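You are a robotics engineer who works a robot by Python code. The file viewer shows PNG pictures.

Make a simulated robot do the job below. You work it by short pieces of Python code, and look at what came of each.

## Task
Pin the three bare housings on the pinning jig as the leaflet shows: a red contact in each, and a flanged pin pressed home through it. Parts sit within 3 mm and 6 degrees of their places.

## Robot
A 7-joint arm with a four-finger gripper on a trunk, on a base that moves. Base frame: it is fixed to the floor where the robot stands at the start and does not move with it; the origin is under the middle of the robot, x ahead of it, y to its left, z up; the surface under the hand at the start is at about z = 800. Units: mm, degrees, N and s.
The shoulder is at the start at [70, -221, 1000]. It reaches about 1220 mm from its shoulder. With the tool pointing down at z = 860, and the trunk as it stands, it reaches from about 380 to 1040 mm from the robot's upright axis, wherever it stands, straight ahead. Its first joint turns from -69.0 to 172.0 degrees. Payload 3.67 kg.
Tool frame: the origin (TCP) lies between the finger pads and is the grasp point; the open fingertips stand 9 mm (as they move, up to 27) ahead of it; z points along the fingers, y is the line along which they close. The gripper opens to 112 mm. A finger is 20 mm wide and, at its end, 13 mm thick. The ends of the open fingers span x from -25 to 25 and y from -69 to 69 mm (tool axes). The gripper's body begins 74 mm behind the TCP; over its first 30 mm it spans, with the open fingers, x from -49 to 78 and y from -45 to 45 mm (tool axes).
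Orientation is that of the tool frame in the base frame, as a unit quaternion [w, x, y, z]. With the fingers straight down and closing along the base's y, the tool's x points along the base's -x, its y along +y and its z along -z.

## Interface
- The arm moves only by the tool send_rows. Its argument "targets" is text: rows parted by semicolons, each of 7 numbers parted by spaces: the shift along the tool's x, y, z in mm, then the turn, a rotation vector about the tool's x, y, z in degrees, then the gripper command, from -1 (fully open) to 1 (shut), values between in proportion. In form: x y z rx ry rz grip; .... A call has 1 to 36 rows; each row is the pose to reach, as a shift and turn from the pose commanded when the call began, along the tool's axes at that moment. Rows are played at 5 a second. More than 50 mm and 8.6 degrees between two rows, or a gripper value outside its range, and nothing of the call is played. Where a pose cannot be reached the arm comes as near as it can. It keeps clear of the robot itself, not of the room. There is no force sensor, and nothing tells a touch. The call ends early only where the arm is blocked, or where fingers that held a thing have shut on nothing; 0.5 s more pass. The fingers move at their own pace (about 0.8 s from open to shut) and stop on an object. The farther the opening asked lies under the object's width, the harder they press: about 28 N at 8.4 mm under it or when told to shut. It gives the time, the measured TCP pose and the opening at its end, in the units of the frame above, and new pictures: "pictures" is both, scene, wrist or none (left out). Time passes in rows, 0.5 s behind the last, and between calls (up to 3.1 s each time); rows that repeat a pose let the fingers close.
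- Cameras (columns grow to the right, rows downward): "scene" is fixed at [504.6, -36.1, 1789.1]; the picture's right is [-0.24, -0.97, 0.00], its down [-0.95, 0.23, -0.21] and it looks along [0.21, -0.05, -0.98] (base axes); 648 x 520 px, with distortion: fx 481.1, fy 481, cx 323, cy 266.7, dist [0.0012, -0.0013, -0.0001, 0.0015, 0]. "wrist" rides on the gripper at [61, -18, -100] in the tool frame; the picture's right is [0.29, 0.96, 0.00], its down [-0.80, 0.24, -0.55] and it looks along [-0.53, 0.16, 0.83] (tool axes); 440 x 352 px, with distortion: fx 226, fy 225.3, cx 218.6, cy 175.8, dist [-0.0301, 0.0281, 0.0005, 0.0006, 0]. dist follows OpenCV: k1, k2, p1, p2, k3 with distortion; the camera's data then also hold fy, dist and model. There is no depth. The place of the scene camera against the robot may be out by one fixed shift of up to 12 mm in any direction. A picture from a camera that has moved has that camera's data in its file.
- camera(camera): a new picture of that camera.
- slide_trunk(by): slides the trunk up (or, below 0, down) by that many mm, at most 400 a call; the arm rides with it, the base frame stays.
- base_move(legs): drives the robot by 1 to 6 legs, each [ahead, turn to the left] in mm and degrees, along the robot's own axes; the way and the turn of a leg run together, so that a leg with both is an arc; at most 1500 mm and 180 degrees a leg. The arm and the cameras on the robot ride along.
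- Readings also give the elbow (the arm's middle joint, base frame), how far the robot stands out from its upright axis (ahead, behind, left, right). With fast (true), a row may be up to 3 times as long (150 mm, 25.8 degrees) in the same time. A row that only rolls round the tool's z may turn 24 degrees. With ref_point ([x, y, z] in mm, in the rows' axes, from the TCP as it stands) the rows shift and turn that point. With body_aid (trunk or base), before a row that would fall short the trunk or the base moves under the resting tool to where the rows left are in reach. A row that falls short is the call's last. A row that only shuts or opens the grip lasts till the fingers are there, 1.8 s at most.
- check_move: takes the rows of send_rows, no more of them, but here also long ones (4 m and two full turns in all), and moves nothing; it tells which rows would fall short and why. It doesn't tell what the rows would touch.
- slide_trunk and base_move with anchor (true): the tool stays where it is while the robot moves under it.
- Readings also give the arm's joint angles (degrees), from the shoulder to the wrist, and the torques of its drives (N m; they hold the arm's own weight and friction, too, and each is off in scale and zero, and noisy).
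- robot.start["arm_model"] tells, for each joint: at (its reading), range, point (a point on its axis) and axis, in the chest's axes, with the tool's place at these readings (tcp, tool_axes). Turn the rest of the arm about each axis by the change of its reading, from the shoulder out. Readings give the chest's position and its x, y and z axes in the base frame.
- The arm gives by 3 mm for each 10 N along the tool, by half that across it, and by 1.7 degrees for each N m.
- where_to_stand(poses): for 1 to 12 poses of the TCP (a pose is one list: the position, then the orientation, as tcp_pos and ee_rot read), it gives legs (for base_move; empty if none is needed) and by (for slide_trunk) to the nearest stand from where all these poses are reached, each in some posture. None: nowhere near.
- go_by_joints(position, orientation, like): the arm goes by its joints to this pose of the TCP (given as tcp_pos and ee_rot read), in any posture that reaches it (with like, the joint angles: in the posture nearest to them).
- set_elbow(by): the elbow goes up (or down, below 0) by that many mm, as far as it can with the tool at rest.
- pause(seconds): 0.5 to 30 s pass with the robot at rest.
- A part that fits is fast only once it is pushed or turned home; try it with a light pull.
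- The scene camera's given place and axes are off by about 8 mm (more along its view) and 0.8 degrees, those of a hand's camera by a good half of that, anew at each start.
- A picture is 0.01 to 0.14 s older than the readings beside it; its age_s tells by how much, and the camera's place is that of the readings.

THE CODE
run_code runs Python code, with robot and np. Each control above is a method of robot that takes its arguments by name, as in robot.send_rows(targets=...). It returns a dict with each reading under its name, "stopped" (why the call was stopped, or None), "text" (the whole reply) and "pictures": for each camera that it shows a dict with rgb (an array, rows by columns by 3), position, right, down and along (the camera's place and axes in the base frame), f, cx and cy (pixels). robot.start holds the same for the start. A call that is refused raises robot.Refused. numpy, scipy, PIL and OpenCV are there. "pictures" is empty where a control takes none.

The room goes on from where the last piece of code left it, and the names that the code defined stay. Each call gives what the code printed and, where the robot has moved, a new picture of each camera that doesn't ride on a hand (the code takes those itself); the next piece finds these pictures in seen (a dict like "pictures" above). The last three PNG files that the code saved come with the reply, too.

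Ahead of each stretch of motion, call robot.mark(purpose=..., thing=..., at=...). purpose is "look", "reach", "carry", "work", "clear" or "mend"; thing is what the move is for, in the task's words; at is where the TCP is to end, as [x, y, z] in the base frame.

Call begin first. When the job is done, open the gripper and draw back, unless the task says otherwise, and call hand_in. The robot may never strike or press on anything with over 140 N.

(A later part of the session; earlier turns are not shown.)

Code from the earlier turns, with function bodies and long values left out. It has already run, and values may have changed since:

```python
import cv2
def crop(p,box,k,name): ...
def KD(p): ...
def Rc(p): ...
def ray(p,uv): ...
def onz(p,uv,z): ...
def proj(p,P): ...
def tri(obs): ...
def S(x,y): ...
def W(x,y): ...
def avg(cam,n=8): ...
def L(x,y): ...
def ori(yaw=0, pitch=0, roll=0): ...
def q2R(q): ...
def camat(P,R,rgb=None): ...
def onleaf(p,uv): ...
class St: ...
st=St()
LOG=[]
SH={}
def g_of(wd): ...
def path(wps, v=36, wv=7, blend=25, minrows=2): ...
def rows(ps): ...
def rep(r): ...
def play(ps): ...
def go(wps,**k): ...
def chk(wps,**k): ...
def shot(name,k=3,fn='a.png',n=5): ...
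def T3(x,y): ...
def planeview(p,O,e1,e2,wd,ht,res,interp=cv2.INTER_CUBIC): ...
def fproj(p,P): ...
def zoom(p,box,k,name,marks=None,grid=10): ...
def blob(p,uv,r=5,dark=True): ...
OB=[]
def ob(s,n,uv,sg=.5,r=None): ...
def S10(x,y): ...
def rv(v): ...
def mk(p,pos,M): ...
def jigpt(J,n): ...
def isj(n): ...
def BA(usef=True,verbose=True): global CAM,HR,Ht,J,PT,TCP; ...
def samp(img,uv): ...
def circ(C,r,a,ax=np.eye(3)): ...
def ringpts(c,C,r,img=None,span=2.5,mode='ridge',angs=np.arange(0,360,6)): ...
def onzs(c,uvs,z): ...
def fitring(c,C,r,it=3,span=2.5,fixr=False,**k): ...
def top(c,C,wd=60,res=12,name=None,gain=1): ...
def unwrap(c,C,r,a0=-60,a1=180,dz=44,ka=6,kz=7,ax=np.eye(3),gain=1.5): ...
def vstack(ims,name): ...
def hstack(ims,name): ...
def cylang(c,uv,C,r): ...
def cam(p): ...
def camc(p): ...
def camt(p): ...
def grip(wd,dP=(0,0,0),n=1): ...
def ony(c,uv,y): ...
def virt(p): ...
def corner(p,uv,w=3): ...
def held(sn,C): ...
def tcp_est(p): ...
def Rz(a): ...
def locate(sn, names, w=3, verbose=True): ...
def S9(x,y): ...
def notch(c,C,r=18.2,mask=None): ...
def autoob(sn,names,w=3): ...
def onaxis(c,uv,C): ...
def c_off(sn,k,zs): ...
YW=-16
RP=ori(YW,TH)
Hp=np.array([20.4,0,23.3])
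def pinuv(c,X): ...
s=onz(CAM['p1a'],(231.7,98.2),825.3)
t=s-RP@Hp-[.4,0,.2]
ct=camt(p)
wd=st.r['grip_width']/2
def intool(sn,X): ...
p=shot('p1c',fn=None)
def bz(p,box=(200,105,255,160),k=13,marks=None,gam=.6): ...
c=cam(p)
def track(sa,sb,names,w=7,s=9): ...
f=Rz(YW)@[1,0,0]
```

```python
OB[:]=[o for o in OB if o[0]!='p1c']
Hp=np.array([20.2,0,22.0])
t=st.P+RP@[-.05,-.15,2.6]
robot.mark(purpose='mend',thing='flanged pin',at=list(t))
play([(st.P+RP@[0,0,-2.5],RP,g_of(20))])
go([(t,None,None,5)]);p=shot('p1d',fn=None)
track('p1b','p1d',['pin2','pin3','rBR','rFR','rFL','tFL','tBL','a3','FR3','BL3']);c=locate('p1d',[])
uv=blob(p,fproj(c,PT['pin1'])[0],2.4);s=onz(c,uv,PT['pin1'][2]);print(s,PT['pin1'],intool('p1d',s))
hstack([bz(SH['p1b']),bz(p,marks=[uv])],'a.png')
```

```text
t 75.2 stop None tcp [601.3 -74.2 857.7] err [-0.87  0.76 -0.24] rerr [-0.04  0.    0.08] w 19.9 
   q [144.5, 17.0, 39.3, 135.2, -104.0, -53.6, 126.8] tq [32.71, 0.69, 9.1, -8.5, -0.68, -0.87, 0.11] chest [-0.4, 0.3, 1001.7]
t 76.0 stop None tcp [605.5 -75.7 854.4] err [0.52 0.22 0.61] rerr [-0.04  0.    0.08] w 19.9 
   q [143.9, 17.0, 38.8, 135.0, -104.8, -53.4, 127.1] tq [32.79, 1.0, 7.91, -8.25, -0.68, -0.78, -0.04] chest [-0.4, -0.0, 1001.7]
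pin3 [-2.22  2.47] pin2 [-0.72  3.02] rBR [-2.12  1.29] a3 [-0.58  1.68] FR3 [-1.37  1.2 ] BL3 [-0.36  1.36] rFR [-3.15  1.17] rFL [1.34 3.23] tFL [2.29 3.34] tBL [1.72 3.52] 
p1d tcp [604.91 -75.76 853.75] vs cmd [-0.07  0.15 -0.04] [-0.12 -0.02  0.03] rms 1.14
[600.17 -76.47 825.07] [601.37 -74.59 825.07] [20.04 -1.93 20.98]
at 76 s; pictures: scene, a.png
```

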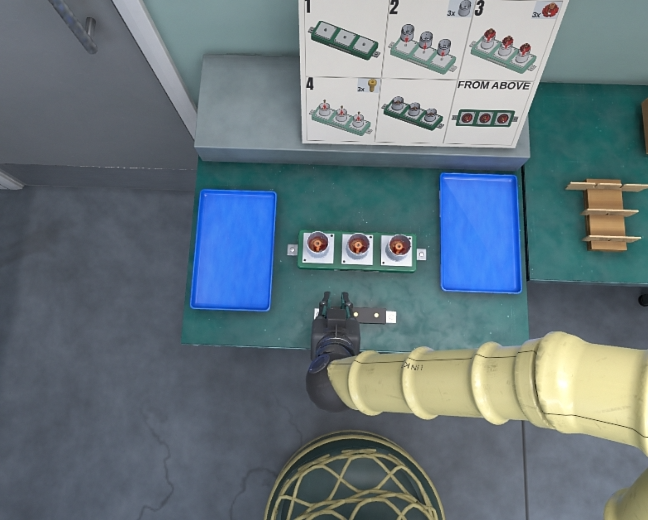

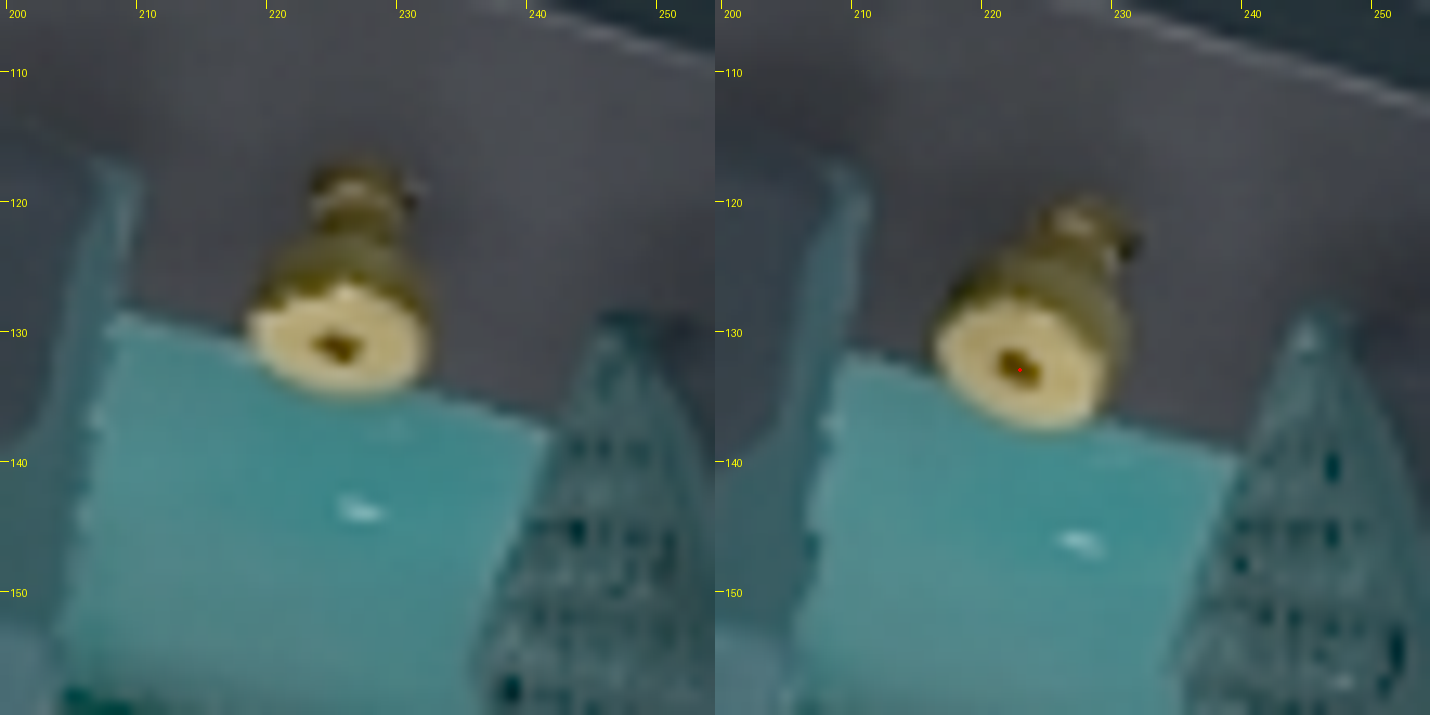

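```python
grip(1.5);p=shot('p1e',fn=None)
hstack([bz(SH['p1d']),bz(p)],'a.png')
```

```text
t 76.8 stop None tcp [605.9 -76.1 854.2] err [ 0.92 -0.18  0.41] rerr [-0.05 -0.03  0.07] w 8.1 
   q [143.9, 17.0, 38.8, 135.0, -104.8, -53.4, 127.1] tq [33.0, 1.05, 8.64, -8.04, -0.61, -0.78, 0.01] chest [-0.4, -0.0, 1001.7]
at 77 s; pictures: scene, a.png
```

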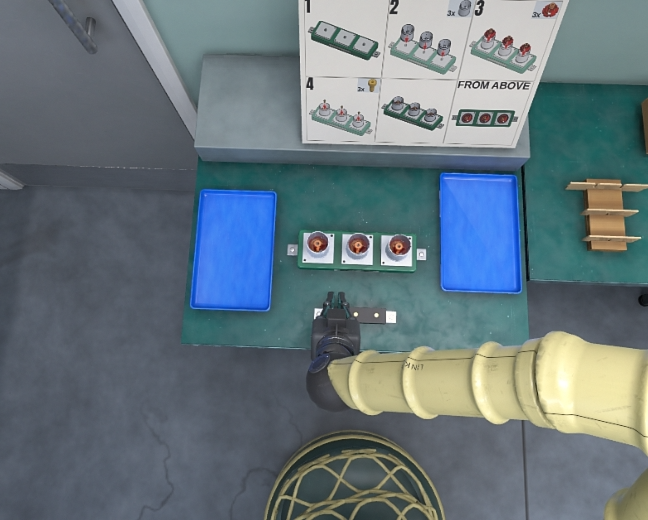

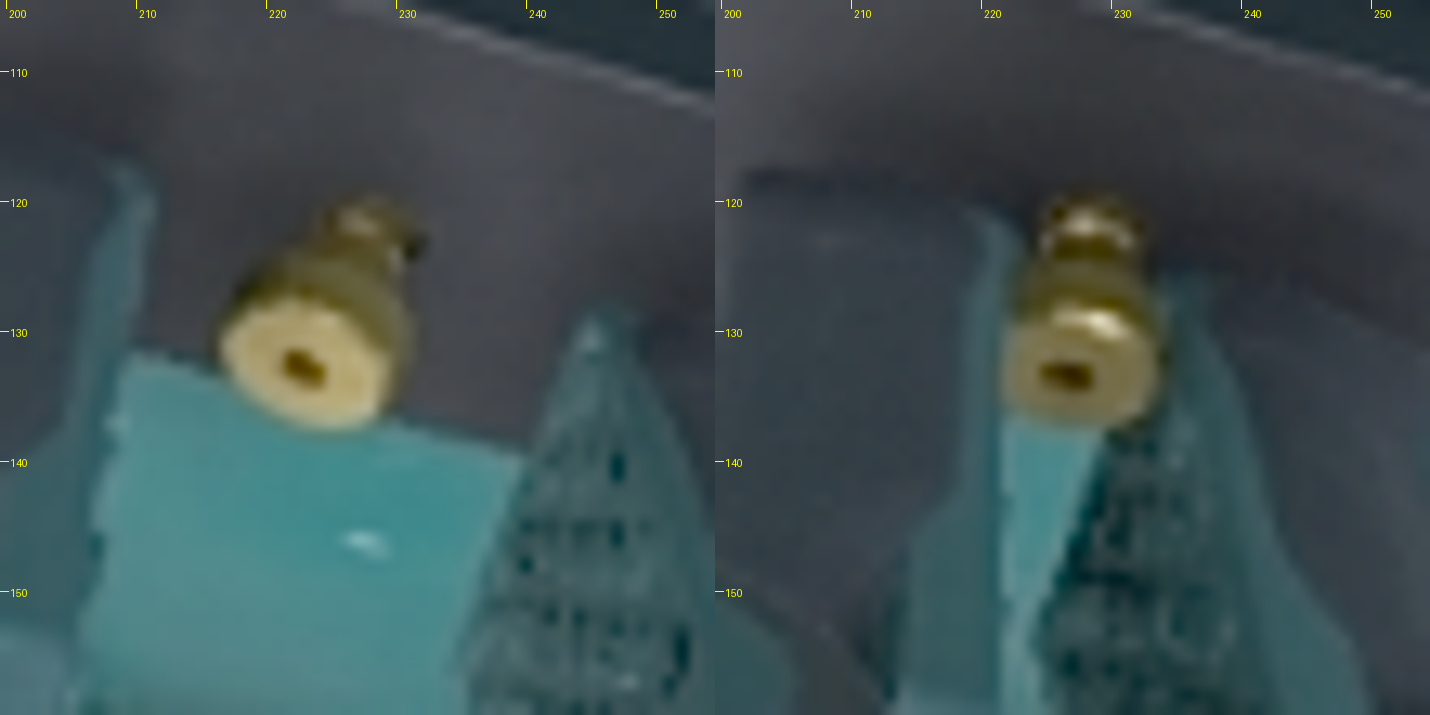

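```python
track('p1d','p1e',['pin2','pin3','rBR','rFR','rFL','tFL','tBL','a3','FR3','BL3']);c=locate('p1e',[])
uv=blob(p,(226.6,133.4),2.6);s=onz(c,uv,PT['pin1'][2]+.1);print(s,(s-PT['pin1'])@Rz(YW),intool('p1e',s))
Hq=intool('p1e',s)
def stem(sn,k):
    c=CAM[sn];img=c['rgb'][...,1].astype(float)
    return fitring(c,jigpt(J,'o%d'%k)+[0,0,32.3],6.8,span=1.6,img=img,mode='fall')[:3]
for sn,k in [('c1f',1),('c1f',2),('c1d',2),('c2f',2),('c2f',3),('c2d',3),('c3f',3)]:
    f_=stem(sn,k);print(sn,k,f_,f_[0]-jigpt(J,'o%d'%k))
B1=stem('c1f',1)[0]
t=B1+[0,0,19.5]-RP@Hq
robot.mark(purpose='carry',thing='flanged pin',at=list(t-[0,0,9]))
go([(st.P+[0,0,14],None,None,7),(st.P+[15,-2,68],None,None,26),(t+[0,0,18],None,None,26),(t,None,None,10)]);p=shot('p1f')
hstack([bz(SH['p1e']),bz(p)],'b.png')
```

```text
pin3 [ 0.1  -0.45] pin2 [ 0.36 -0.34] rBR [-0.2  -0.16] a3 [ 0.07 -0.04] FR3 [ 0.15 -0.06] BL3 [-0.18 -0.18] rFR [-0.24 -0.63] rFL [ 0.8  -0.43] tFL [ 0.25 -0.51] tBL [ 0.75 -0.55] 
p1e tcp [605.24 -76.06 853.8 ] vs cmd [ 0.26 -0.14  0.01] [-0.08 -0.05  0.02] rms 1.07
[600.51 -74.61 825.17] [-0.82 -0.26  0.1 ] [20.5   0.12 20.59]
c1f 1 (array([737.55, -72.67, 858.99]), np.float64(7.135234941732976), np.float64(0.08156142693133805)) [ 1.06  0.71 32.3 ]
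c1f 2 (array([ 715.69, -148.95,  858.99]), np.float64(6.59630215169305), np.float64(0.07632813454906362)) [ 0.46 -0.53 32.3 ]
c1d 2 (array([ 715.81, -148.55,  858.99]), np.float64(6.587174892480802), np.float64(0.06842270884756374)) [ 0.58 -0.14 32.3 ]
c2f 2 (array([ 715.61, -148.32,  858.99]), np.float64(7.140676275477843), np.float64(0.12039990482130669)) [ 0.37  0.09 32.3 ]
c2f 3 (array([ 694.88, -224.32,  858.99]), np.float64(6.5373254360365785), np.float64(0.06850529690891705)) [ 0.89 -0.85 32.3 ]
c2d 3 (array([ 694.85, -224.12,  858.99]), np.float64(6.554237608641623), np.float64(0.07027610290733755)) [ 0.86 -0.66 32.3 ]
c3f 3 (array([ 694.81, -223.44,  858.99]), np.float64(7.1209572848957965), np.float64(0.07579249451467707)) [ 0.82  0.02 32.3 ]
t 79.8 stop None tcp [741.  -74.7 907. ] err [-1.31 -0.55 -0.11] rerr [-0.04  0.    0.08] w 8.1 
   q [141.8, 17.7, 38.5, 117.0, -93.8, -51.0, 105.9] tq [39.23, 0.0, 10.53, -10.84, -0.77, -0.34, 0.06] chest [0.2, -0.5, 999.5]
at 80 s; pictures: scene, a.png, b.png
```

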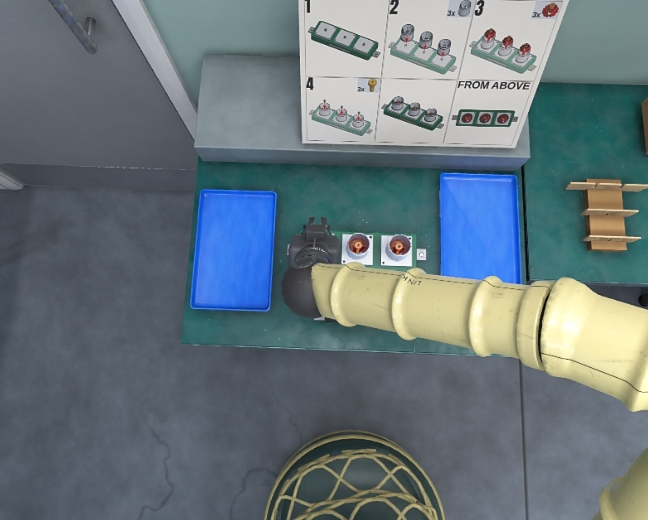

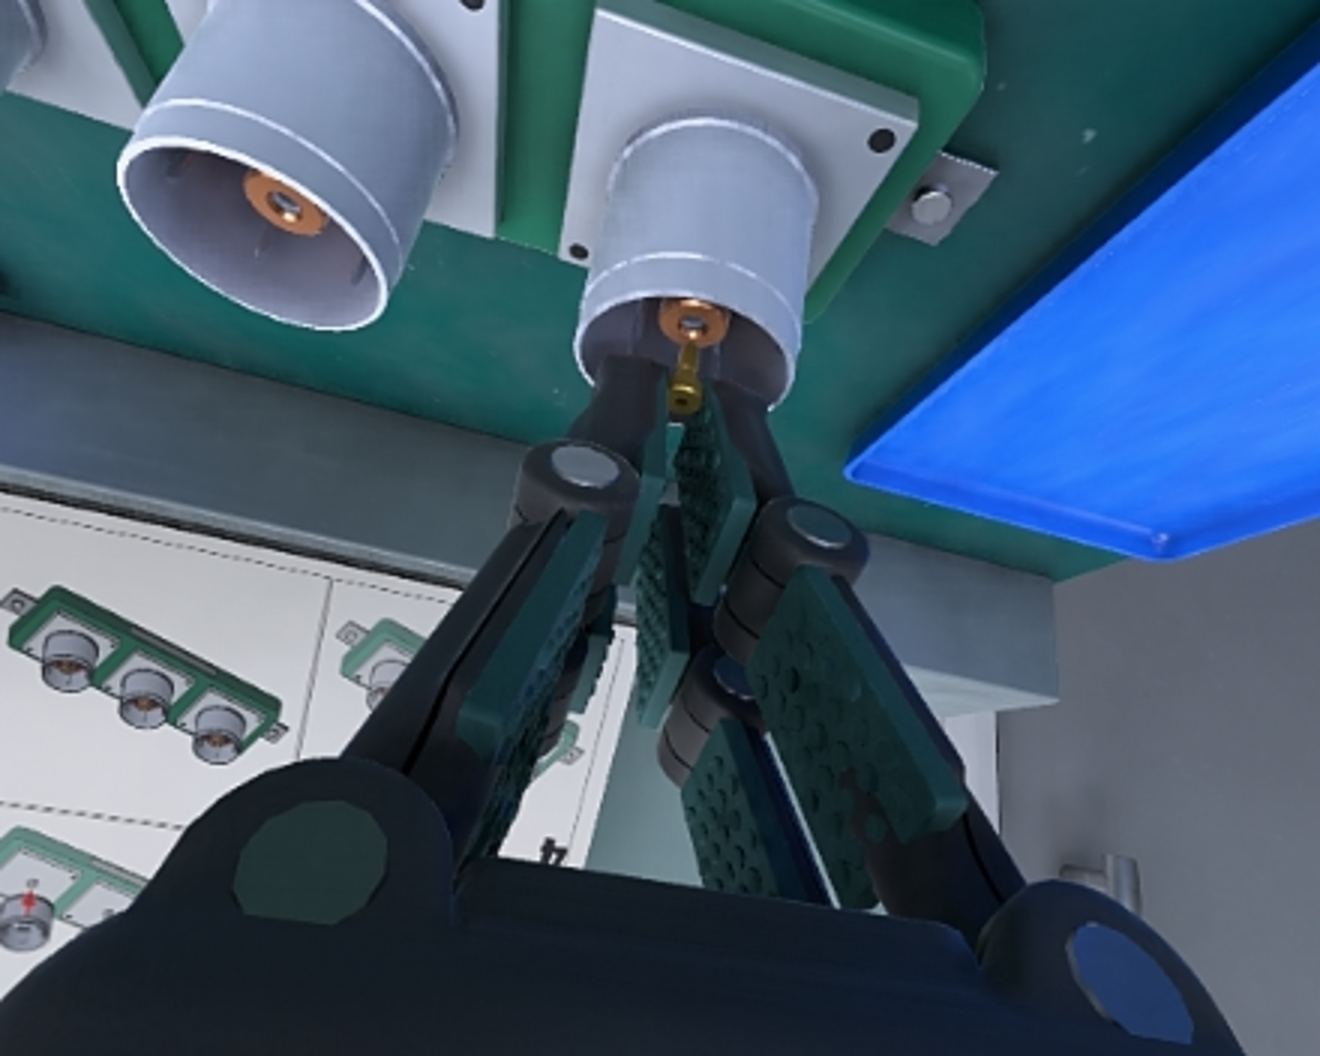

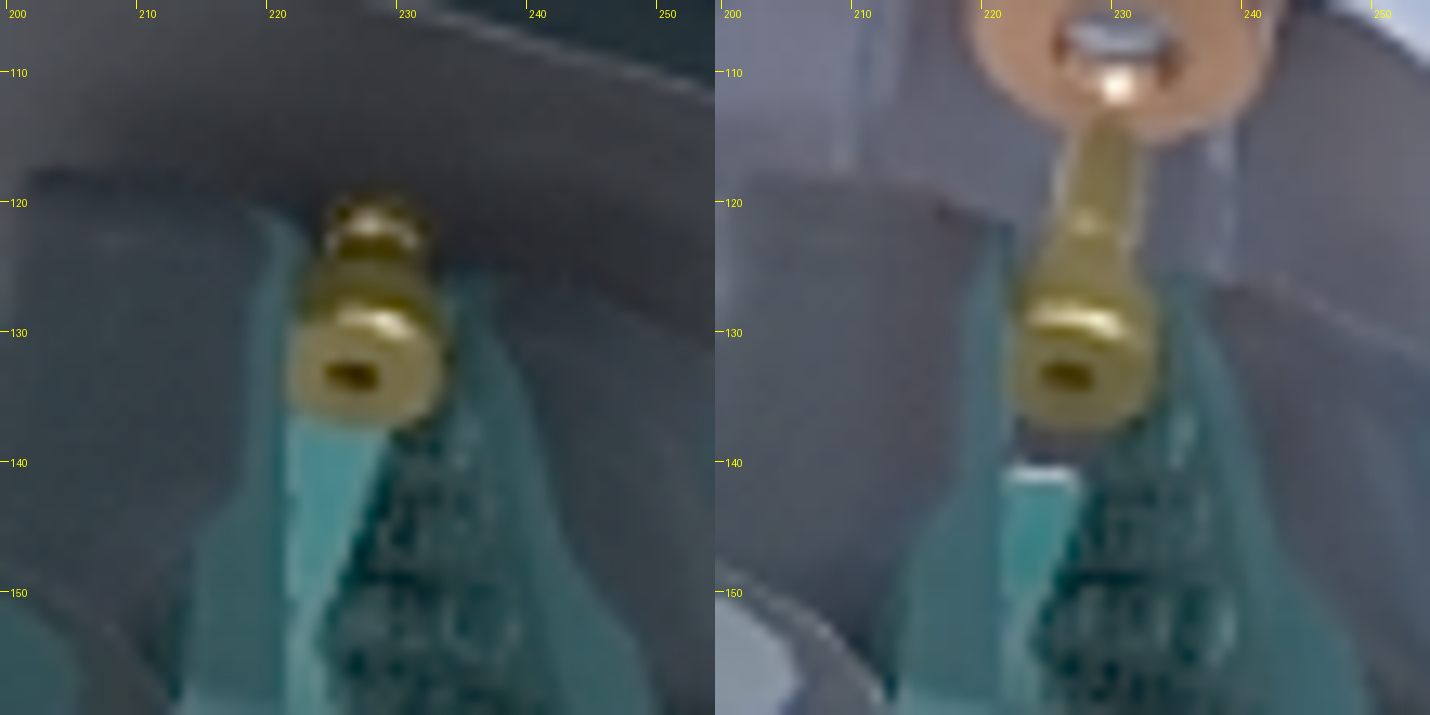

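```python
autoob('p1f',['FR1','FL1','a1','b1','BR1','BL2']);ob('p1f','boltL',T3(931,207),.5);ob('p1f','e1',T3(999,171),.6);ob('p1f','e2',T3(938,245),.6);ob('p1f','L7',T3(331,578),.7)
c=locate('p1f',[])
f=Rz(YW)@[1,0,0];l=Rz(YW)@[0,1,0]
print('rim2',fitring(c,jigpt(J,'o2')+[0,0,43.1],21,span=1.5)[:3],fitring(CAM['c1f'],jigpt(J,'o2')+[0,0,43.1],21,span=1.5)[:3])
def redness(c): return c['rgb'][...,0].astype(float)-c['rgb'][...,2]
fs=fitring(c,B1,7,span=2,img=c['rgb'][...,0].astype(float),mode='fall',angs=np.arange(-130,110,5));print(fs[:3],B1)
print(tri([(c,(230.4,107.3)),(CAM['c1f'],fproj(CAM['c1f'],B1)[0])]))
P,R=TCP['p1f'];head=P+R@Hq;print(head)
def pinmarks(c,head,lean=.06,Lp=14.2):
    ax=np.array([0,0,-1.])+lean*f;a=np.arange(0,360,20)
    return fproj(c,np.r_[circ(head,4,a),circ(head+ax*3,4,a),circ(head+ax*Lp,1.4,a),[head]])
bz(p,(205,92,257,144),20,np.r_[pinmarks(c,head),fproj(c,circ(B1,7,np.arange(0,360,15))),fproj(c,B1)],1).save('a.png')
```

```text
FL1 [-0.2  0. ] a1 [-0.3  0.6] b1 [-0.4  0.2] BR1 [0. 0.] BL2 [-0.2 -0.3] 
p1f tcp [741.8  -73.79 906.9 ] vs cmd [-0.51  0.37 -0.22] [-0.08 -0.04  0.05] rms 0.55
rim2 (array([ 716.69, -149.18,  869.79]), np.float64(20.947019568422085), np.float64(0.11787037306252657)) (array([ 715.67, -148.88,  869.79]), np.float64(20.92698212483296), np.float64(0.039442564032359684))
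(array([737.97, -72.75, 858.99]), np.float64(7.074026576025587), np.float64(0.13596649464316224)) [737.55 -72.67 858.99]
(array([737.46, -72.76, 859.18]), [array([0.2, 0. ]), array([-0.1, -0. ])])
[737.05 -72.34 878.27]
at 80 s; pictures: a.png
```

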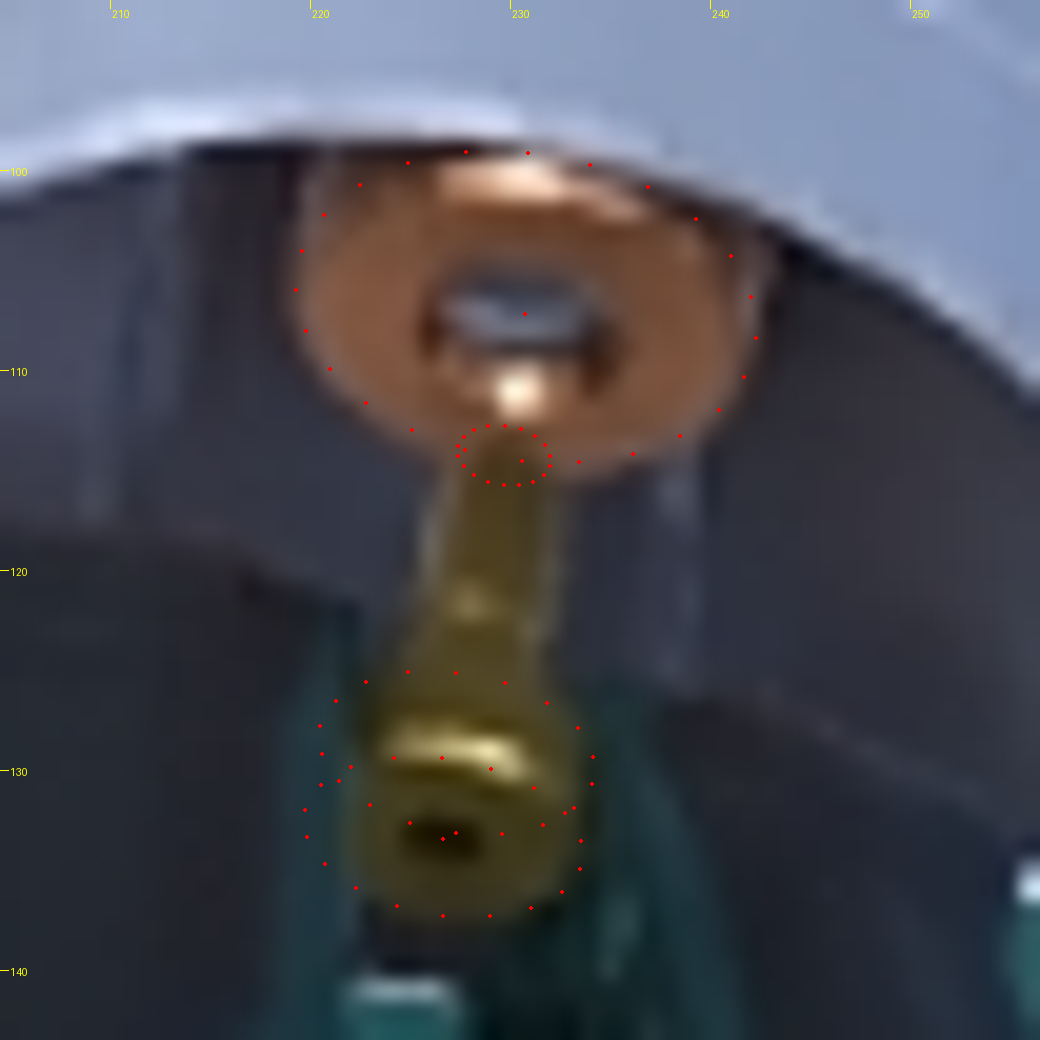

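```python
JN1=['FR1','FL1','a1','b1','BR1','BL2','boltL','e1','e2','L7']
go([(st.P+[-.55,-.3,-5],None,None,4)]);p=shot('p1g',fn=None)
track('p1f','p1g',['boltL','e1','e2','L7']);c=locate('p1g',['FR1','FL1','a1','b1','BR1','BL2'])
P,R=TCP['p1g'];head=P+R@Hq;print(head,head+.85*f)
hstack([bz(p,(210,97,250,142),18,None,1),bz(p,(210,97,250,142),18,np.r_[pinmarks(c,head),fproj(c,circ(B1,7,np.arange(0,360,15))),fproj(c,B1)],1)],'a.png')
```

```text
t 80.9 stop None tcp [742.  -75.6 902.6] err [ 0.24 -1.15  0.49] rerr [-0.05 -0.03  0.07] w 8.1 
   q [141.5, 17.6, 38.2, 117.1, -94.4, -50.7, 106.5] tq [38.93, 1.06, 10.29, -11.38, -0.78, -0.35, 0.11] chest [0.2, -0.7, 999.5]
boltL [0.41 5.27] e1 [0.66 5.46] e2 [0.36 4.77] L7 [-0.72  3.84] 
FL1 [-1.2  0.7] a1 [-1.2  1.5] b1 [-1.1  1.1] BR1 [ 0. -0.] BL2 [-1.   0.6] 
p1g tcp [741.75 -74.19 901.71] vs cmd [-0.01  0.27 -0.4 ] [-0.05 -0.04  0.03] rms 0.87
[737.01 -72.72 873.08] [737.82 -72.96 873.08]
at 81 s; pictures: scene, a.png
```

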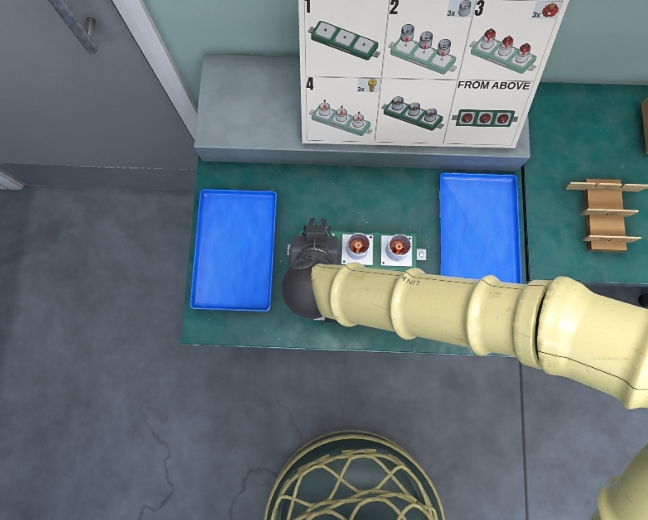

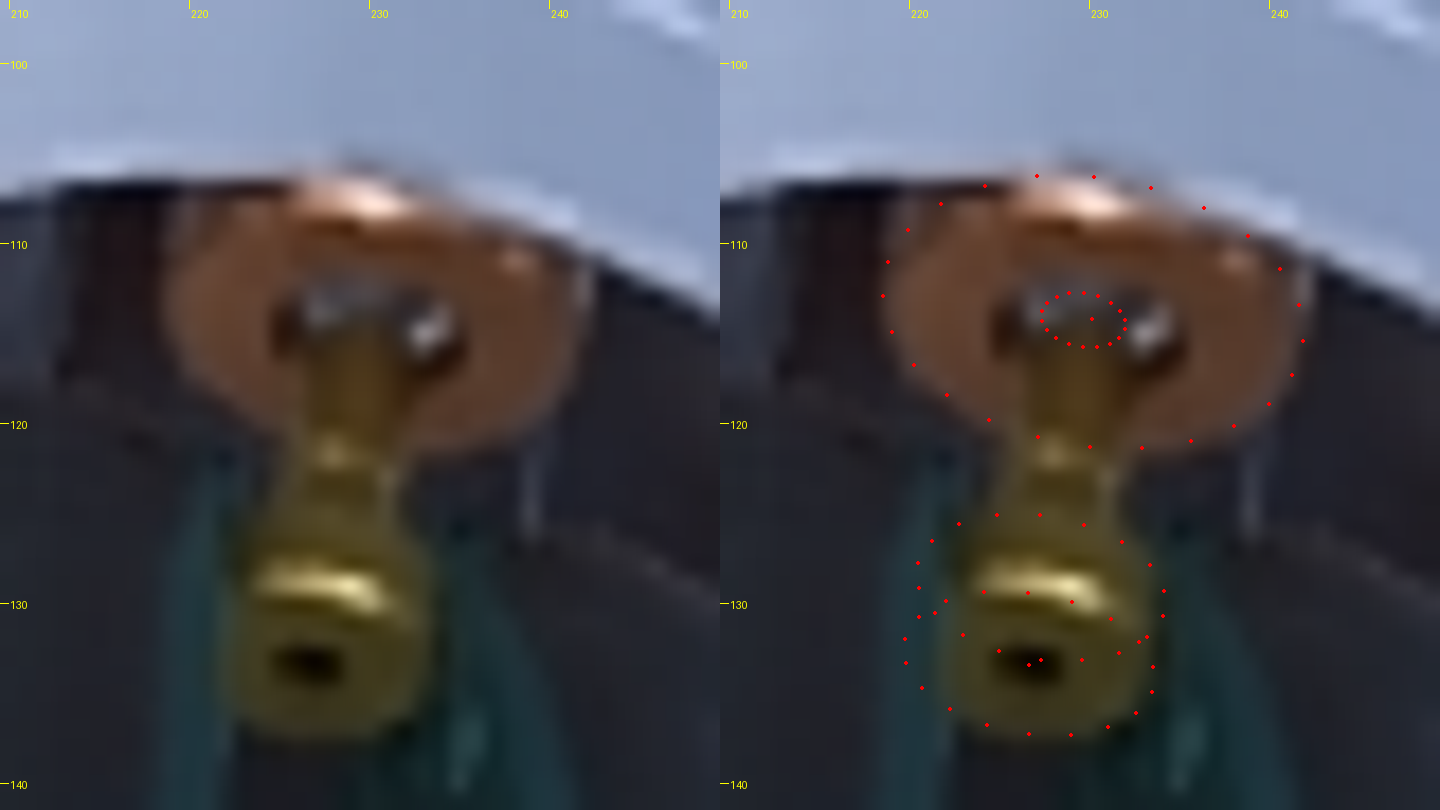

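```python
go([(st.P+[-.1,.15,-3.5],None,None,3)]);p=shot('p1h',fn=None)
track('p1g','p1h',['boltL','e1','e2','L7']);c=locate('p1h',['FR1','FL1','a1','b1','BL2','a2'])
P,R=TCP['p1h'];head=P+R@Hq;print(head,head+.85*f)
hstack([bz(p,(210,97,250,142),18,None,1),bz(p,(210,97,250,142),18,np.r_[pinmarks(c,head),fproj(c,circ(B1,7,np.arange(0,360,15))),fproj(c,B1)],1)],'a.png')
bz(p,(180,90,280,165),12).save('b.png')
```

```text
t 81.7 stop None tcp [741.1 -73.4 899.9] err [-0.56  0.9   1.29] rerr [-0.15  0.02  0.05] w 8.1 
   q [141.4, 17.4, 38.1, 117.2, -94.6, -50.6, 106.8] tq [37.21, -0.8, 10.48, -10.54, -0.41, 0.08, 0.09] chest [-0.1, -0.6, 999.6]
boltL [-0.35  3.48] e1 [-0.58  3.52] e2 [-0.15  2.91] L7 [-0.29  1.64] 
FR1 [0.1 0.5] FL1 [-0.5  0.4] a1 [-0.5  0.9] b1 [0.1 0.3] BL2 [ 0.3 -0.1] 
p1h tcp [741.01 -74.03 899.38] vs cmd [-0.65  0.28  0.76] [-0.13 -0.01  0.02] rms 0.57
[736.25 -72.6  870.75] [737.07 -72.84 870.75]
at 82 s; pictures: scene, a.png, b.png
```

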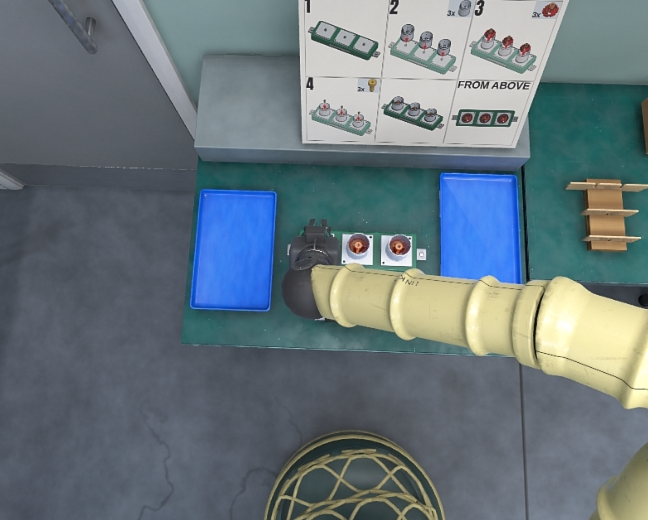

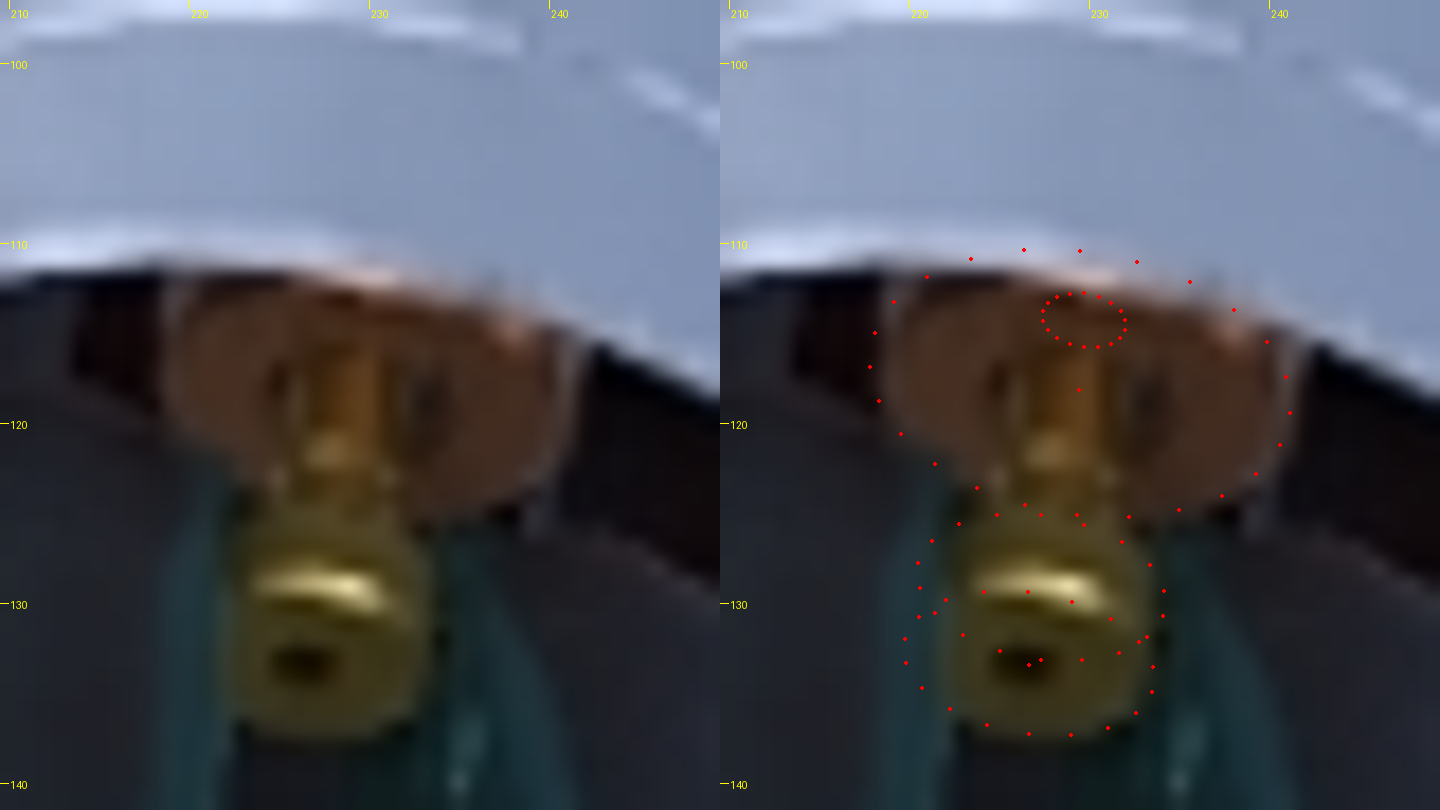

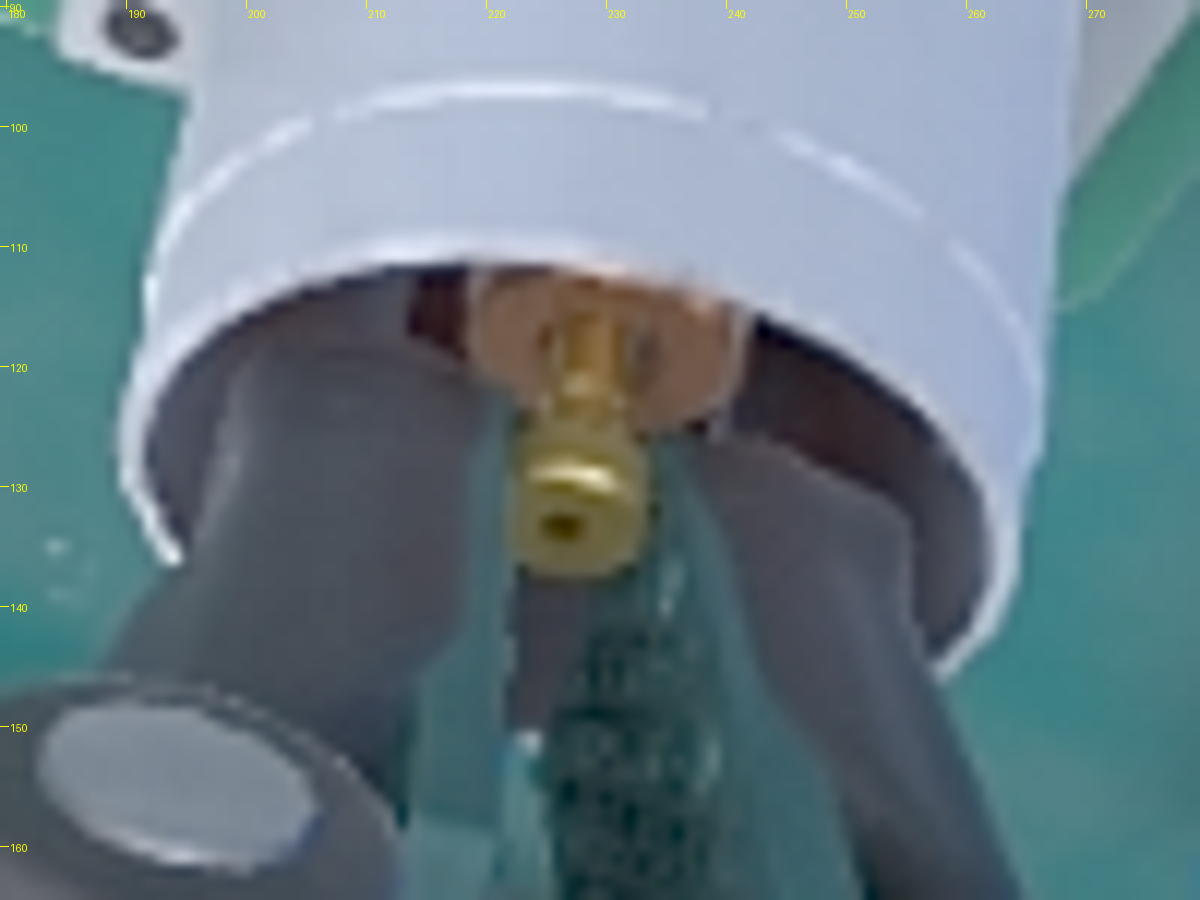

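```python
AM=robot.start['arm_model']
def fk(q):
    pts=np.array(AM['point'],float);axs=np.array(AM['axis'],float);T=np.array(AM['tcp'],float)
    for i in range(7):
        Ri=rv(axs[i]*(q[i]-AM['at'][i]));o=pts[i].copy()
        pts[i+1:]=(pts[i+1:]-o)@Ri.T+o;axs[i+1:]=axs[i+1:]@Ri.T;T=Ri@(T-o)+o
    return pts,axs,T
def force(r,refs,off=(21,0,25)):
    pts,axs,T=fk(r['joint angles']);T=T+q2R(r['ee_rot'])@np.array(off,float)
    Jm=np.cross(axs,T-pts)/1000;dt=np.array(r['joint torques'])-np.mean([x['joint torques'] for x in refs],0);W_=1/np.array([.7,.7,.6,.6,.08,.08,.06])
    F=np.linalg.lstsq(-Jm*W_[:,None],dt*W_,rcond=None)[0];return F@Rz(YW)
REF=[LOG[-3][3],LOG[-2][3]];print(force(st.r,REF))
rim=fitring(c,jigpt(J,'o1')+[.7,.5,43.1],20.4,span=1.5,img=p['rgb'][...,2].astype(float),mode='rise',angs=np.arange(70,265,4));print(rim[:3])
for a in (-75,-65,-58,-50,-40,-30,30,40,50,58,65,75): print(a,intool('p1h',circ(rim[0],20.4,a+YW)[0]))
for sn in('c3e','c3f','c2f'):
    rr=fitring(CAM[sn],jigpt(J,'o'+sn[1])+[0,0,43.1],20.4,span=1.5,img=SH[sn]['rgb'][...,2].astype(float),mode='rise',angs=np.arange(95,235,4),fixr=True);print(sn,intool(sn,rr[0]))
```

```text
[ 0.89 -1.18  2.64]
(array([738.73, -72.93, 869.79]), np.float64(20.542220793006706), np.float64(0.05977350444417695))
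-75 [ 14.74 -19.21  25.85]
-65 [ 12.   -18.    27.77]
-58 [ 10.21 -16.81  29.02]
-50 [  8.32 -15.14  30.34]
-40 [  6.26 -12.63  31.78]
-30 [ 4.58 -9.71 32.95]
30 [ 4.55 10.69 32.92]
40 [ 6.22 13.6  31.74]
50 [ 8.27 16.12 30.3 ]
58 [10.15 17.79 28.97]
65 [11.94 18.98 27.71]
75 [14.68 20.2  25.79]
c3e [15.89 -0.08 27.88]
c3f [15.4  -0.58 28.78]
c2f [15.86 -0.92 29.41]
at 82 s; pictures: none, as the robot has not moved
```

```python
robot.mark(purpose='work',thing='flanged pin',at=list(st.P+1.1*f+[0,0,-1.8]))
go([(st.P+1.1*f+[0,0,-1.8],None,None,3)]);p=shot('p1i',fn=None);print(force(st.r,REF))
track('p1h','p1i',['boltL','e1','e2','L7']);c=locate('p1i',['FR1','FL1','a1','b1','BL2','a2'])
P,R=TCP['p1i'];head=P+R@Hq;print(head,head+.85*f)
hstack([bz(SH['p1h'],(210,100,250,145),18,None,.7),bz(p,(210,100,250,145),18,None,.7)],'a.png')
bz(p,(180,90,280,165),12).save('b.png')
```

```text
t 82.4 stop None tcp [741.4 -73.6 899.5] err [-1.31  1.01  2.69] rerr [-0.03  0.11  0.08] w 8.1 
   q [141.3, 17.5, 38.1, 117.1, -94.5, -50.5, 106.6] tq [36.25, -0.73, 9.65, -11.17, -0.7, -0.22, 0.0] chest [-0.2, -0.5, 999.6]
[-1.66 -0.47  3.86]
boltL [0.05 0.17] e1 [0.02 0.31] e2 [0.06 0.24] L7 [-0.2   0.71] 
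FR1 [0.6 0.7] FL1 [-0.5  0.3] a1 [-0.4  0.9] b1 [0.5 0.3] BL2 [ 0.5 -0. ] 
p1i tcp [741.35 -74.2  898.72] vs cmd [-1.37  0.4   1.91] [-0.05  0.03  0.03] rms 0.63
[736.57 -72.74 870.1 ] [737.39 -72.98 870.1 ]
at 82 s; pictures: scene, a.png, b.png
```

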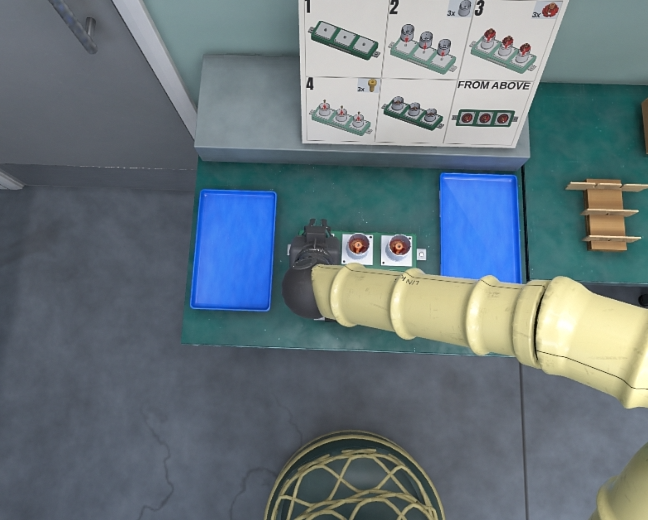

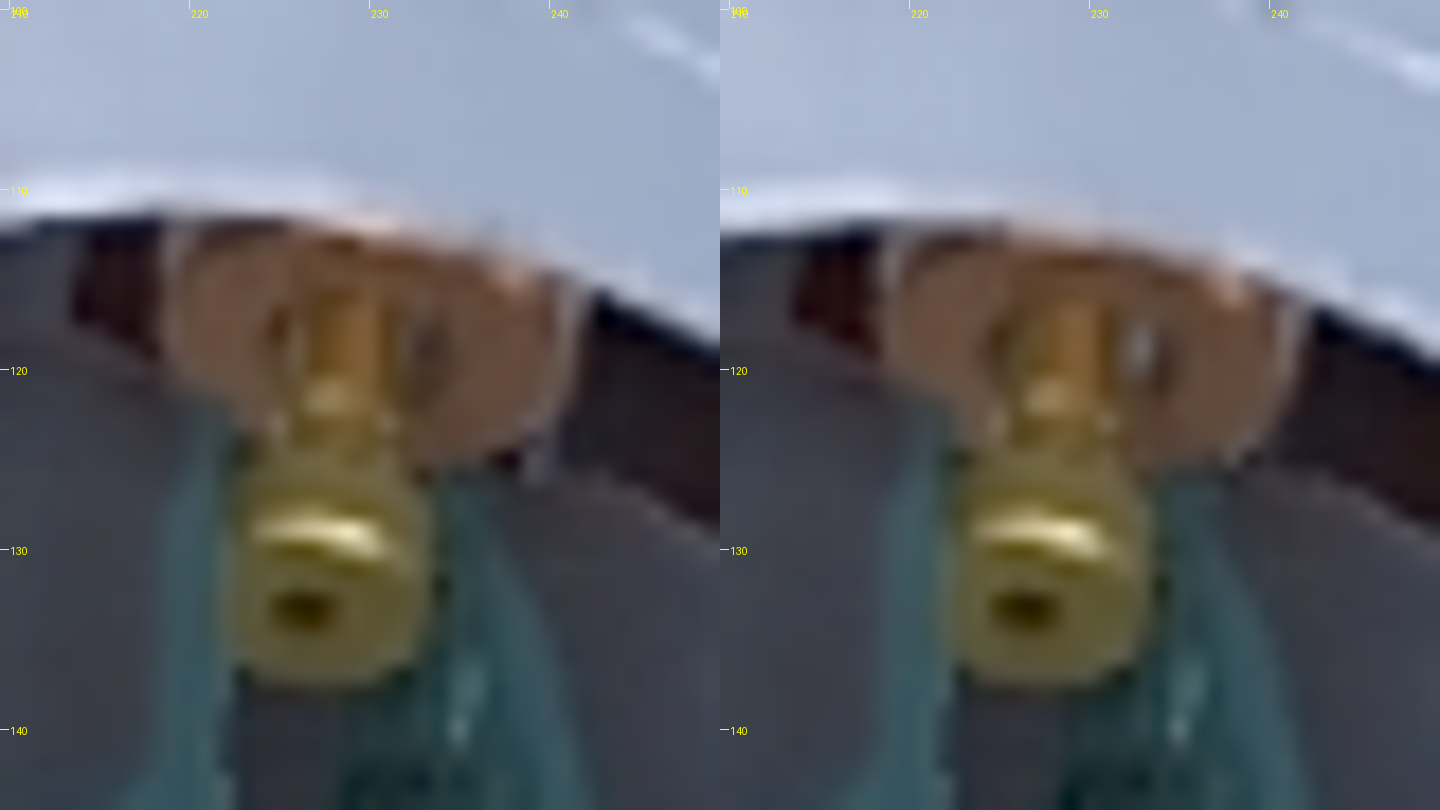

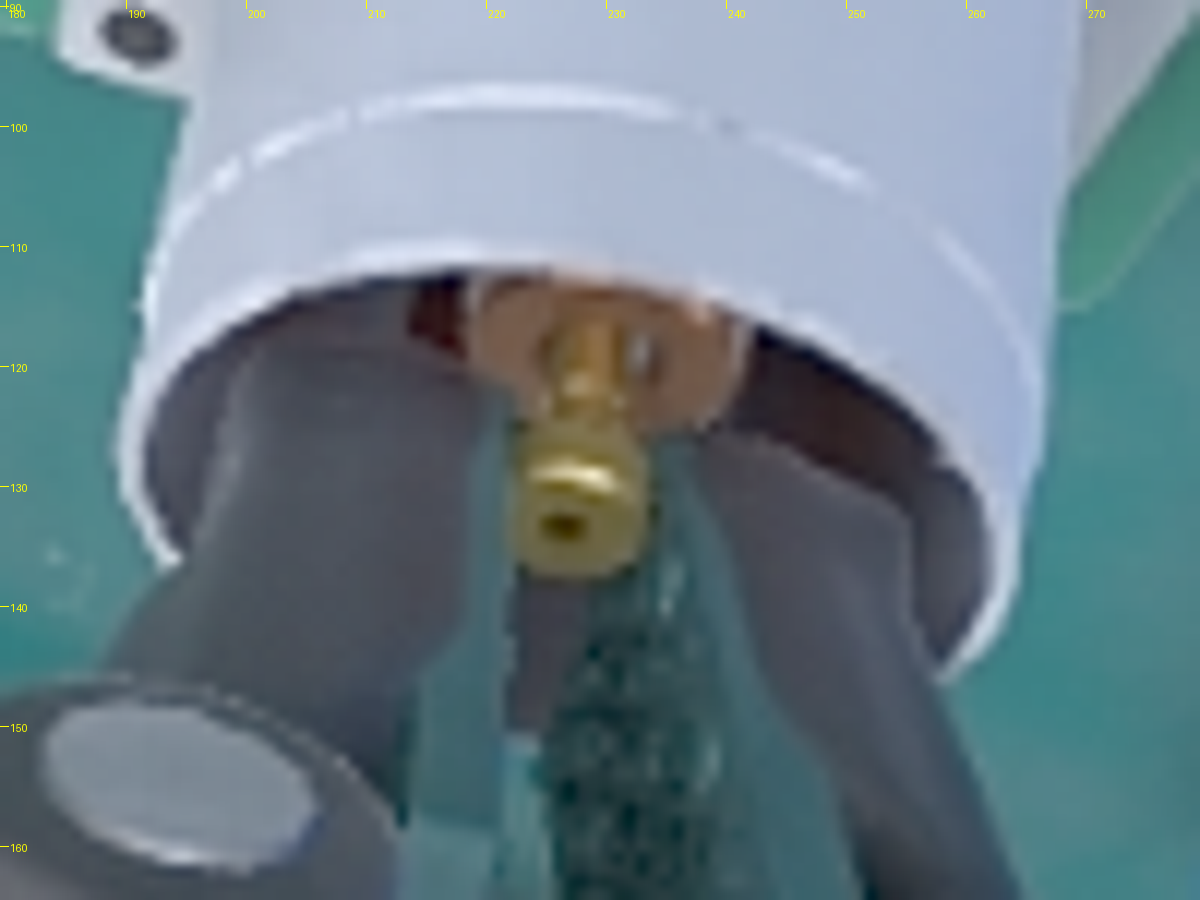

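```python
grip(12.5,dP=-1.1*f+[0,0,1.7]);p=shot('p1j',fn=None);print(force(st.r,REF))
track('p1h','p1j',['boltL','e1','e2','L7']);c=locate('p1j',['FR1','FL1','a1','b1','BL2','a2'])
hstack([bz(SH['p1i'],(210,100,250,145),18,None,.7),bz(p,(210,100,250,145),18,None,.7)],'a.png')
bz(p,(180,90,280,165),12).save('b.png')
```

```text
t 83.2 stop None tcp [742.9 -74.1 899.8] err [1.24 0.2  1.29] rerr [-0.03  0.11  0.08] w 12.7 
   q [141.4, 17.5, 38.0, 117.1, -94.5, -50.5, 106.6] tq [39.75, -0.34, 10.24, -10.83, -0.68, -0.48, 0.12] chest [0.3, -0.5, 999.5]
[ 0.89  0.63 -0.79]
boltL [0.61 0.19] e1 [1.13 0.44] e2 [1.   0.62] L7 [-0.57  0.93] 
FR1 [0.6 1.3] FL1 [0.6 1.2] a1 [0.5 1.7] b1 [0.5 1.6] BL2 [0.5 0.9] 
p1j tcp [741.67 -74.59 898.36] vs cmd [ 0.01 -0.28 -0.15] [-0.06  0.04  0.02] rms 0.68
at 83 s; pictures: scene, a.png, b.png
```

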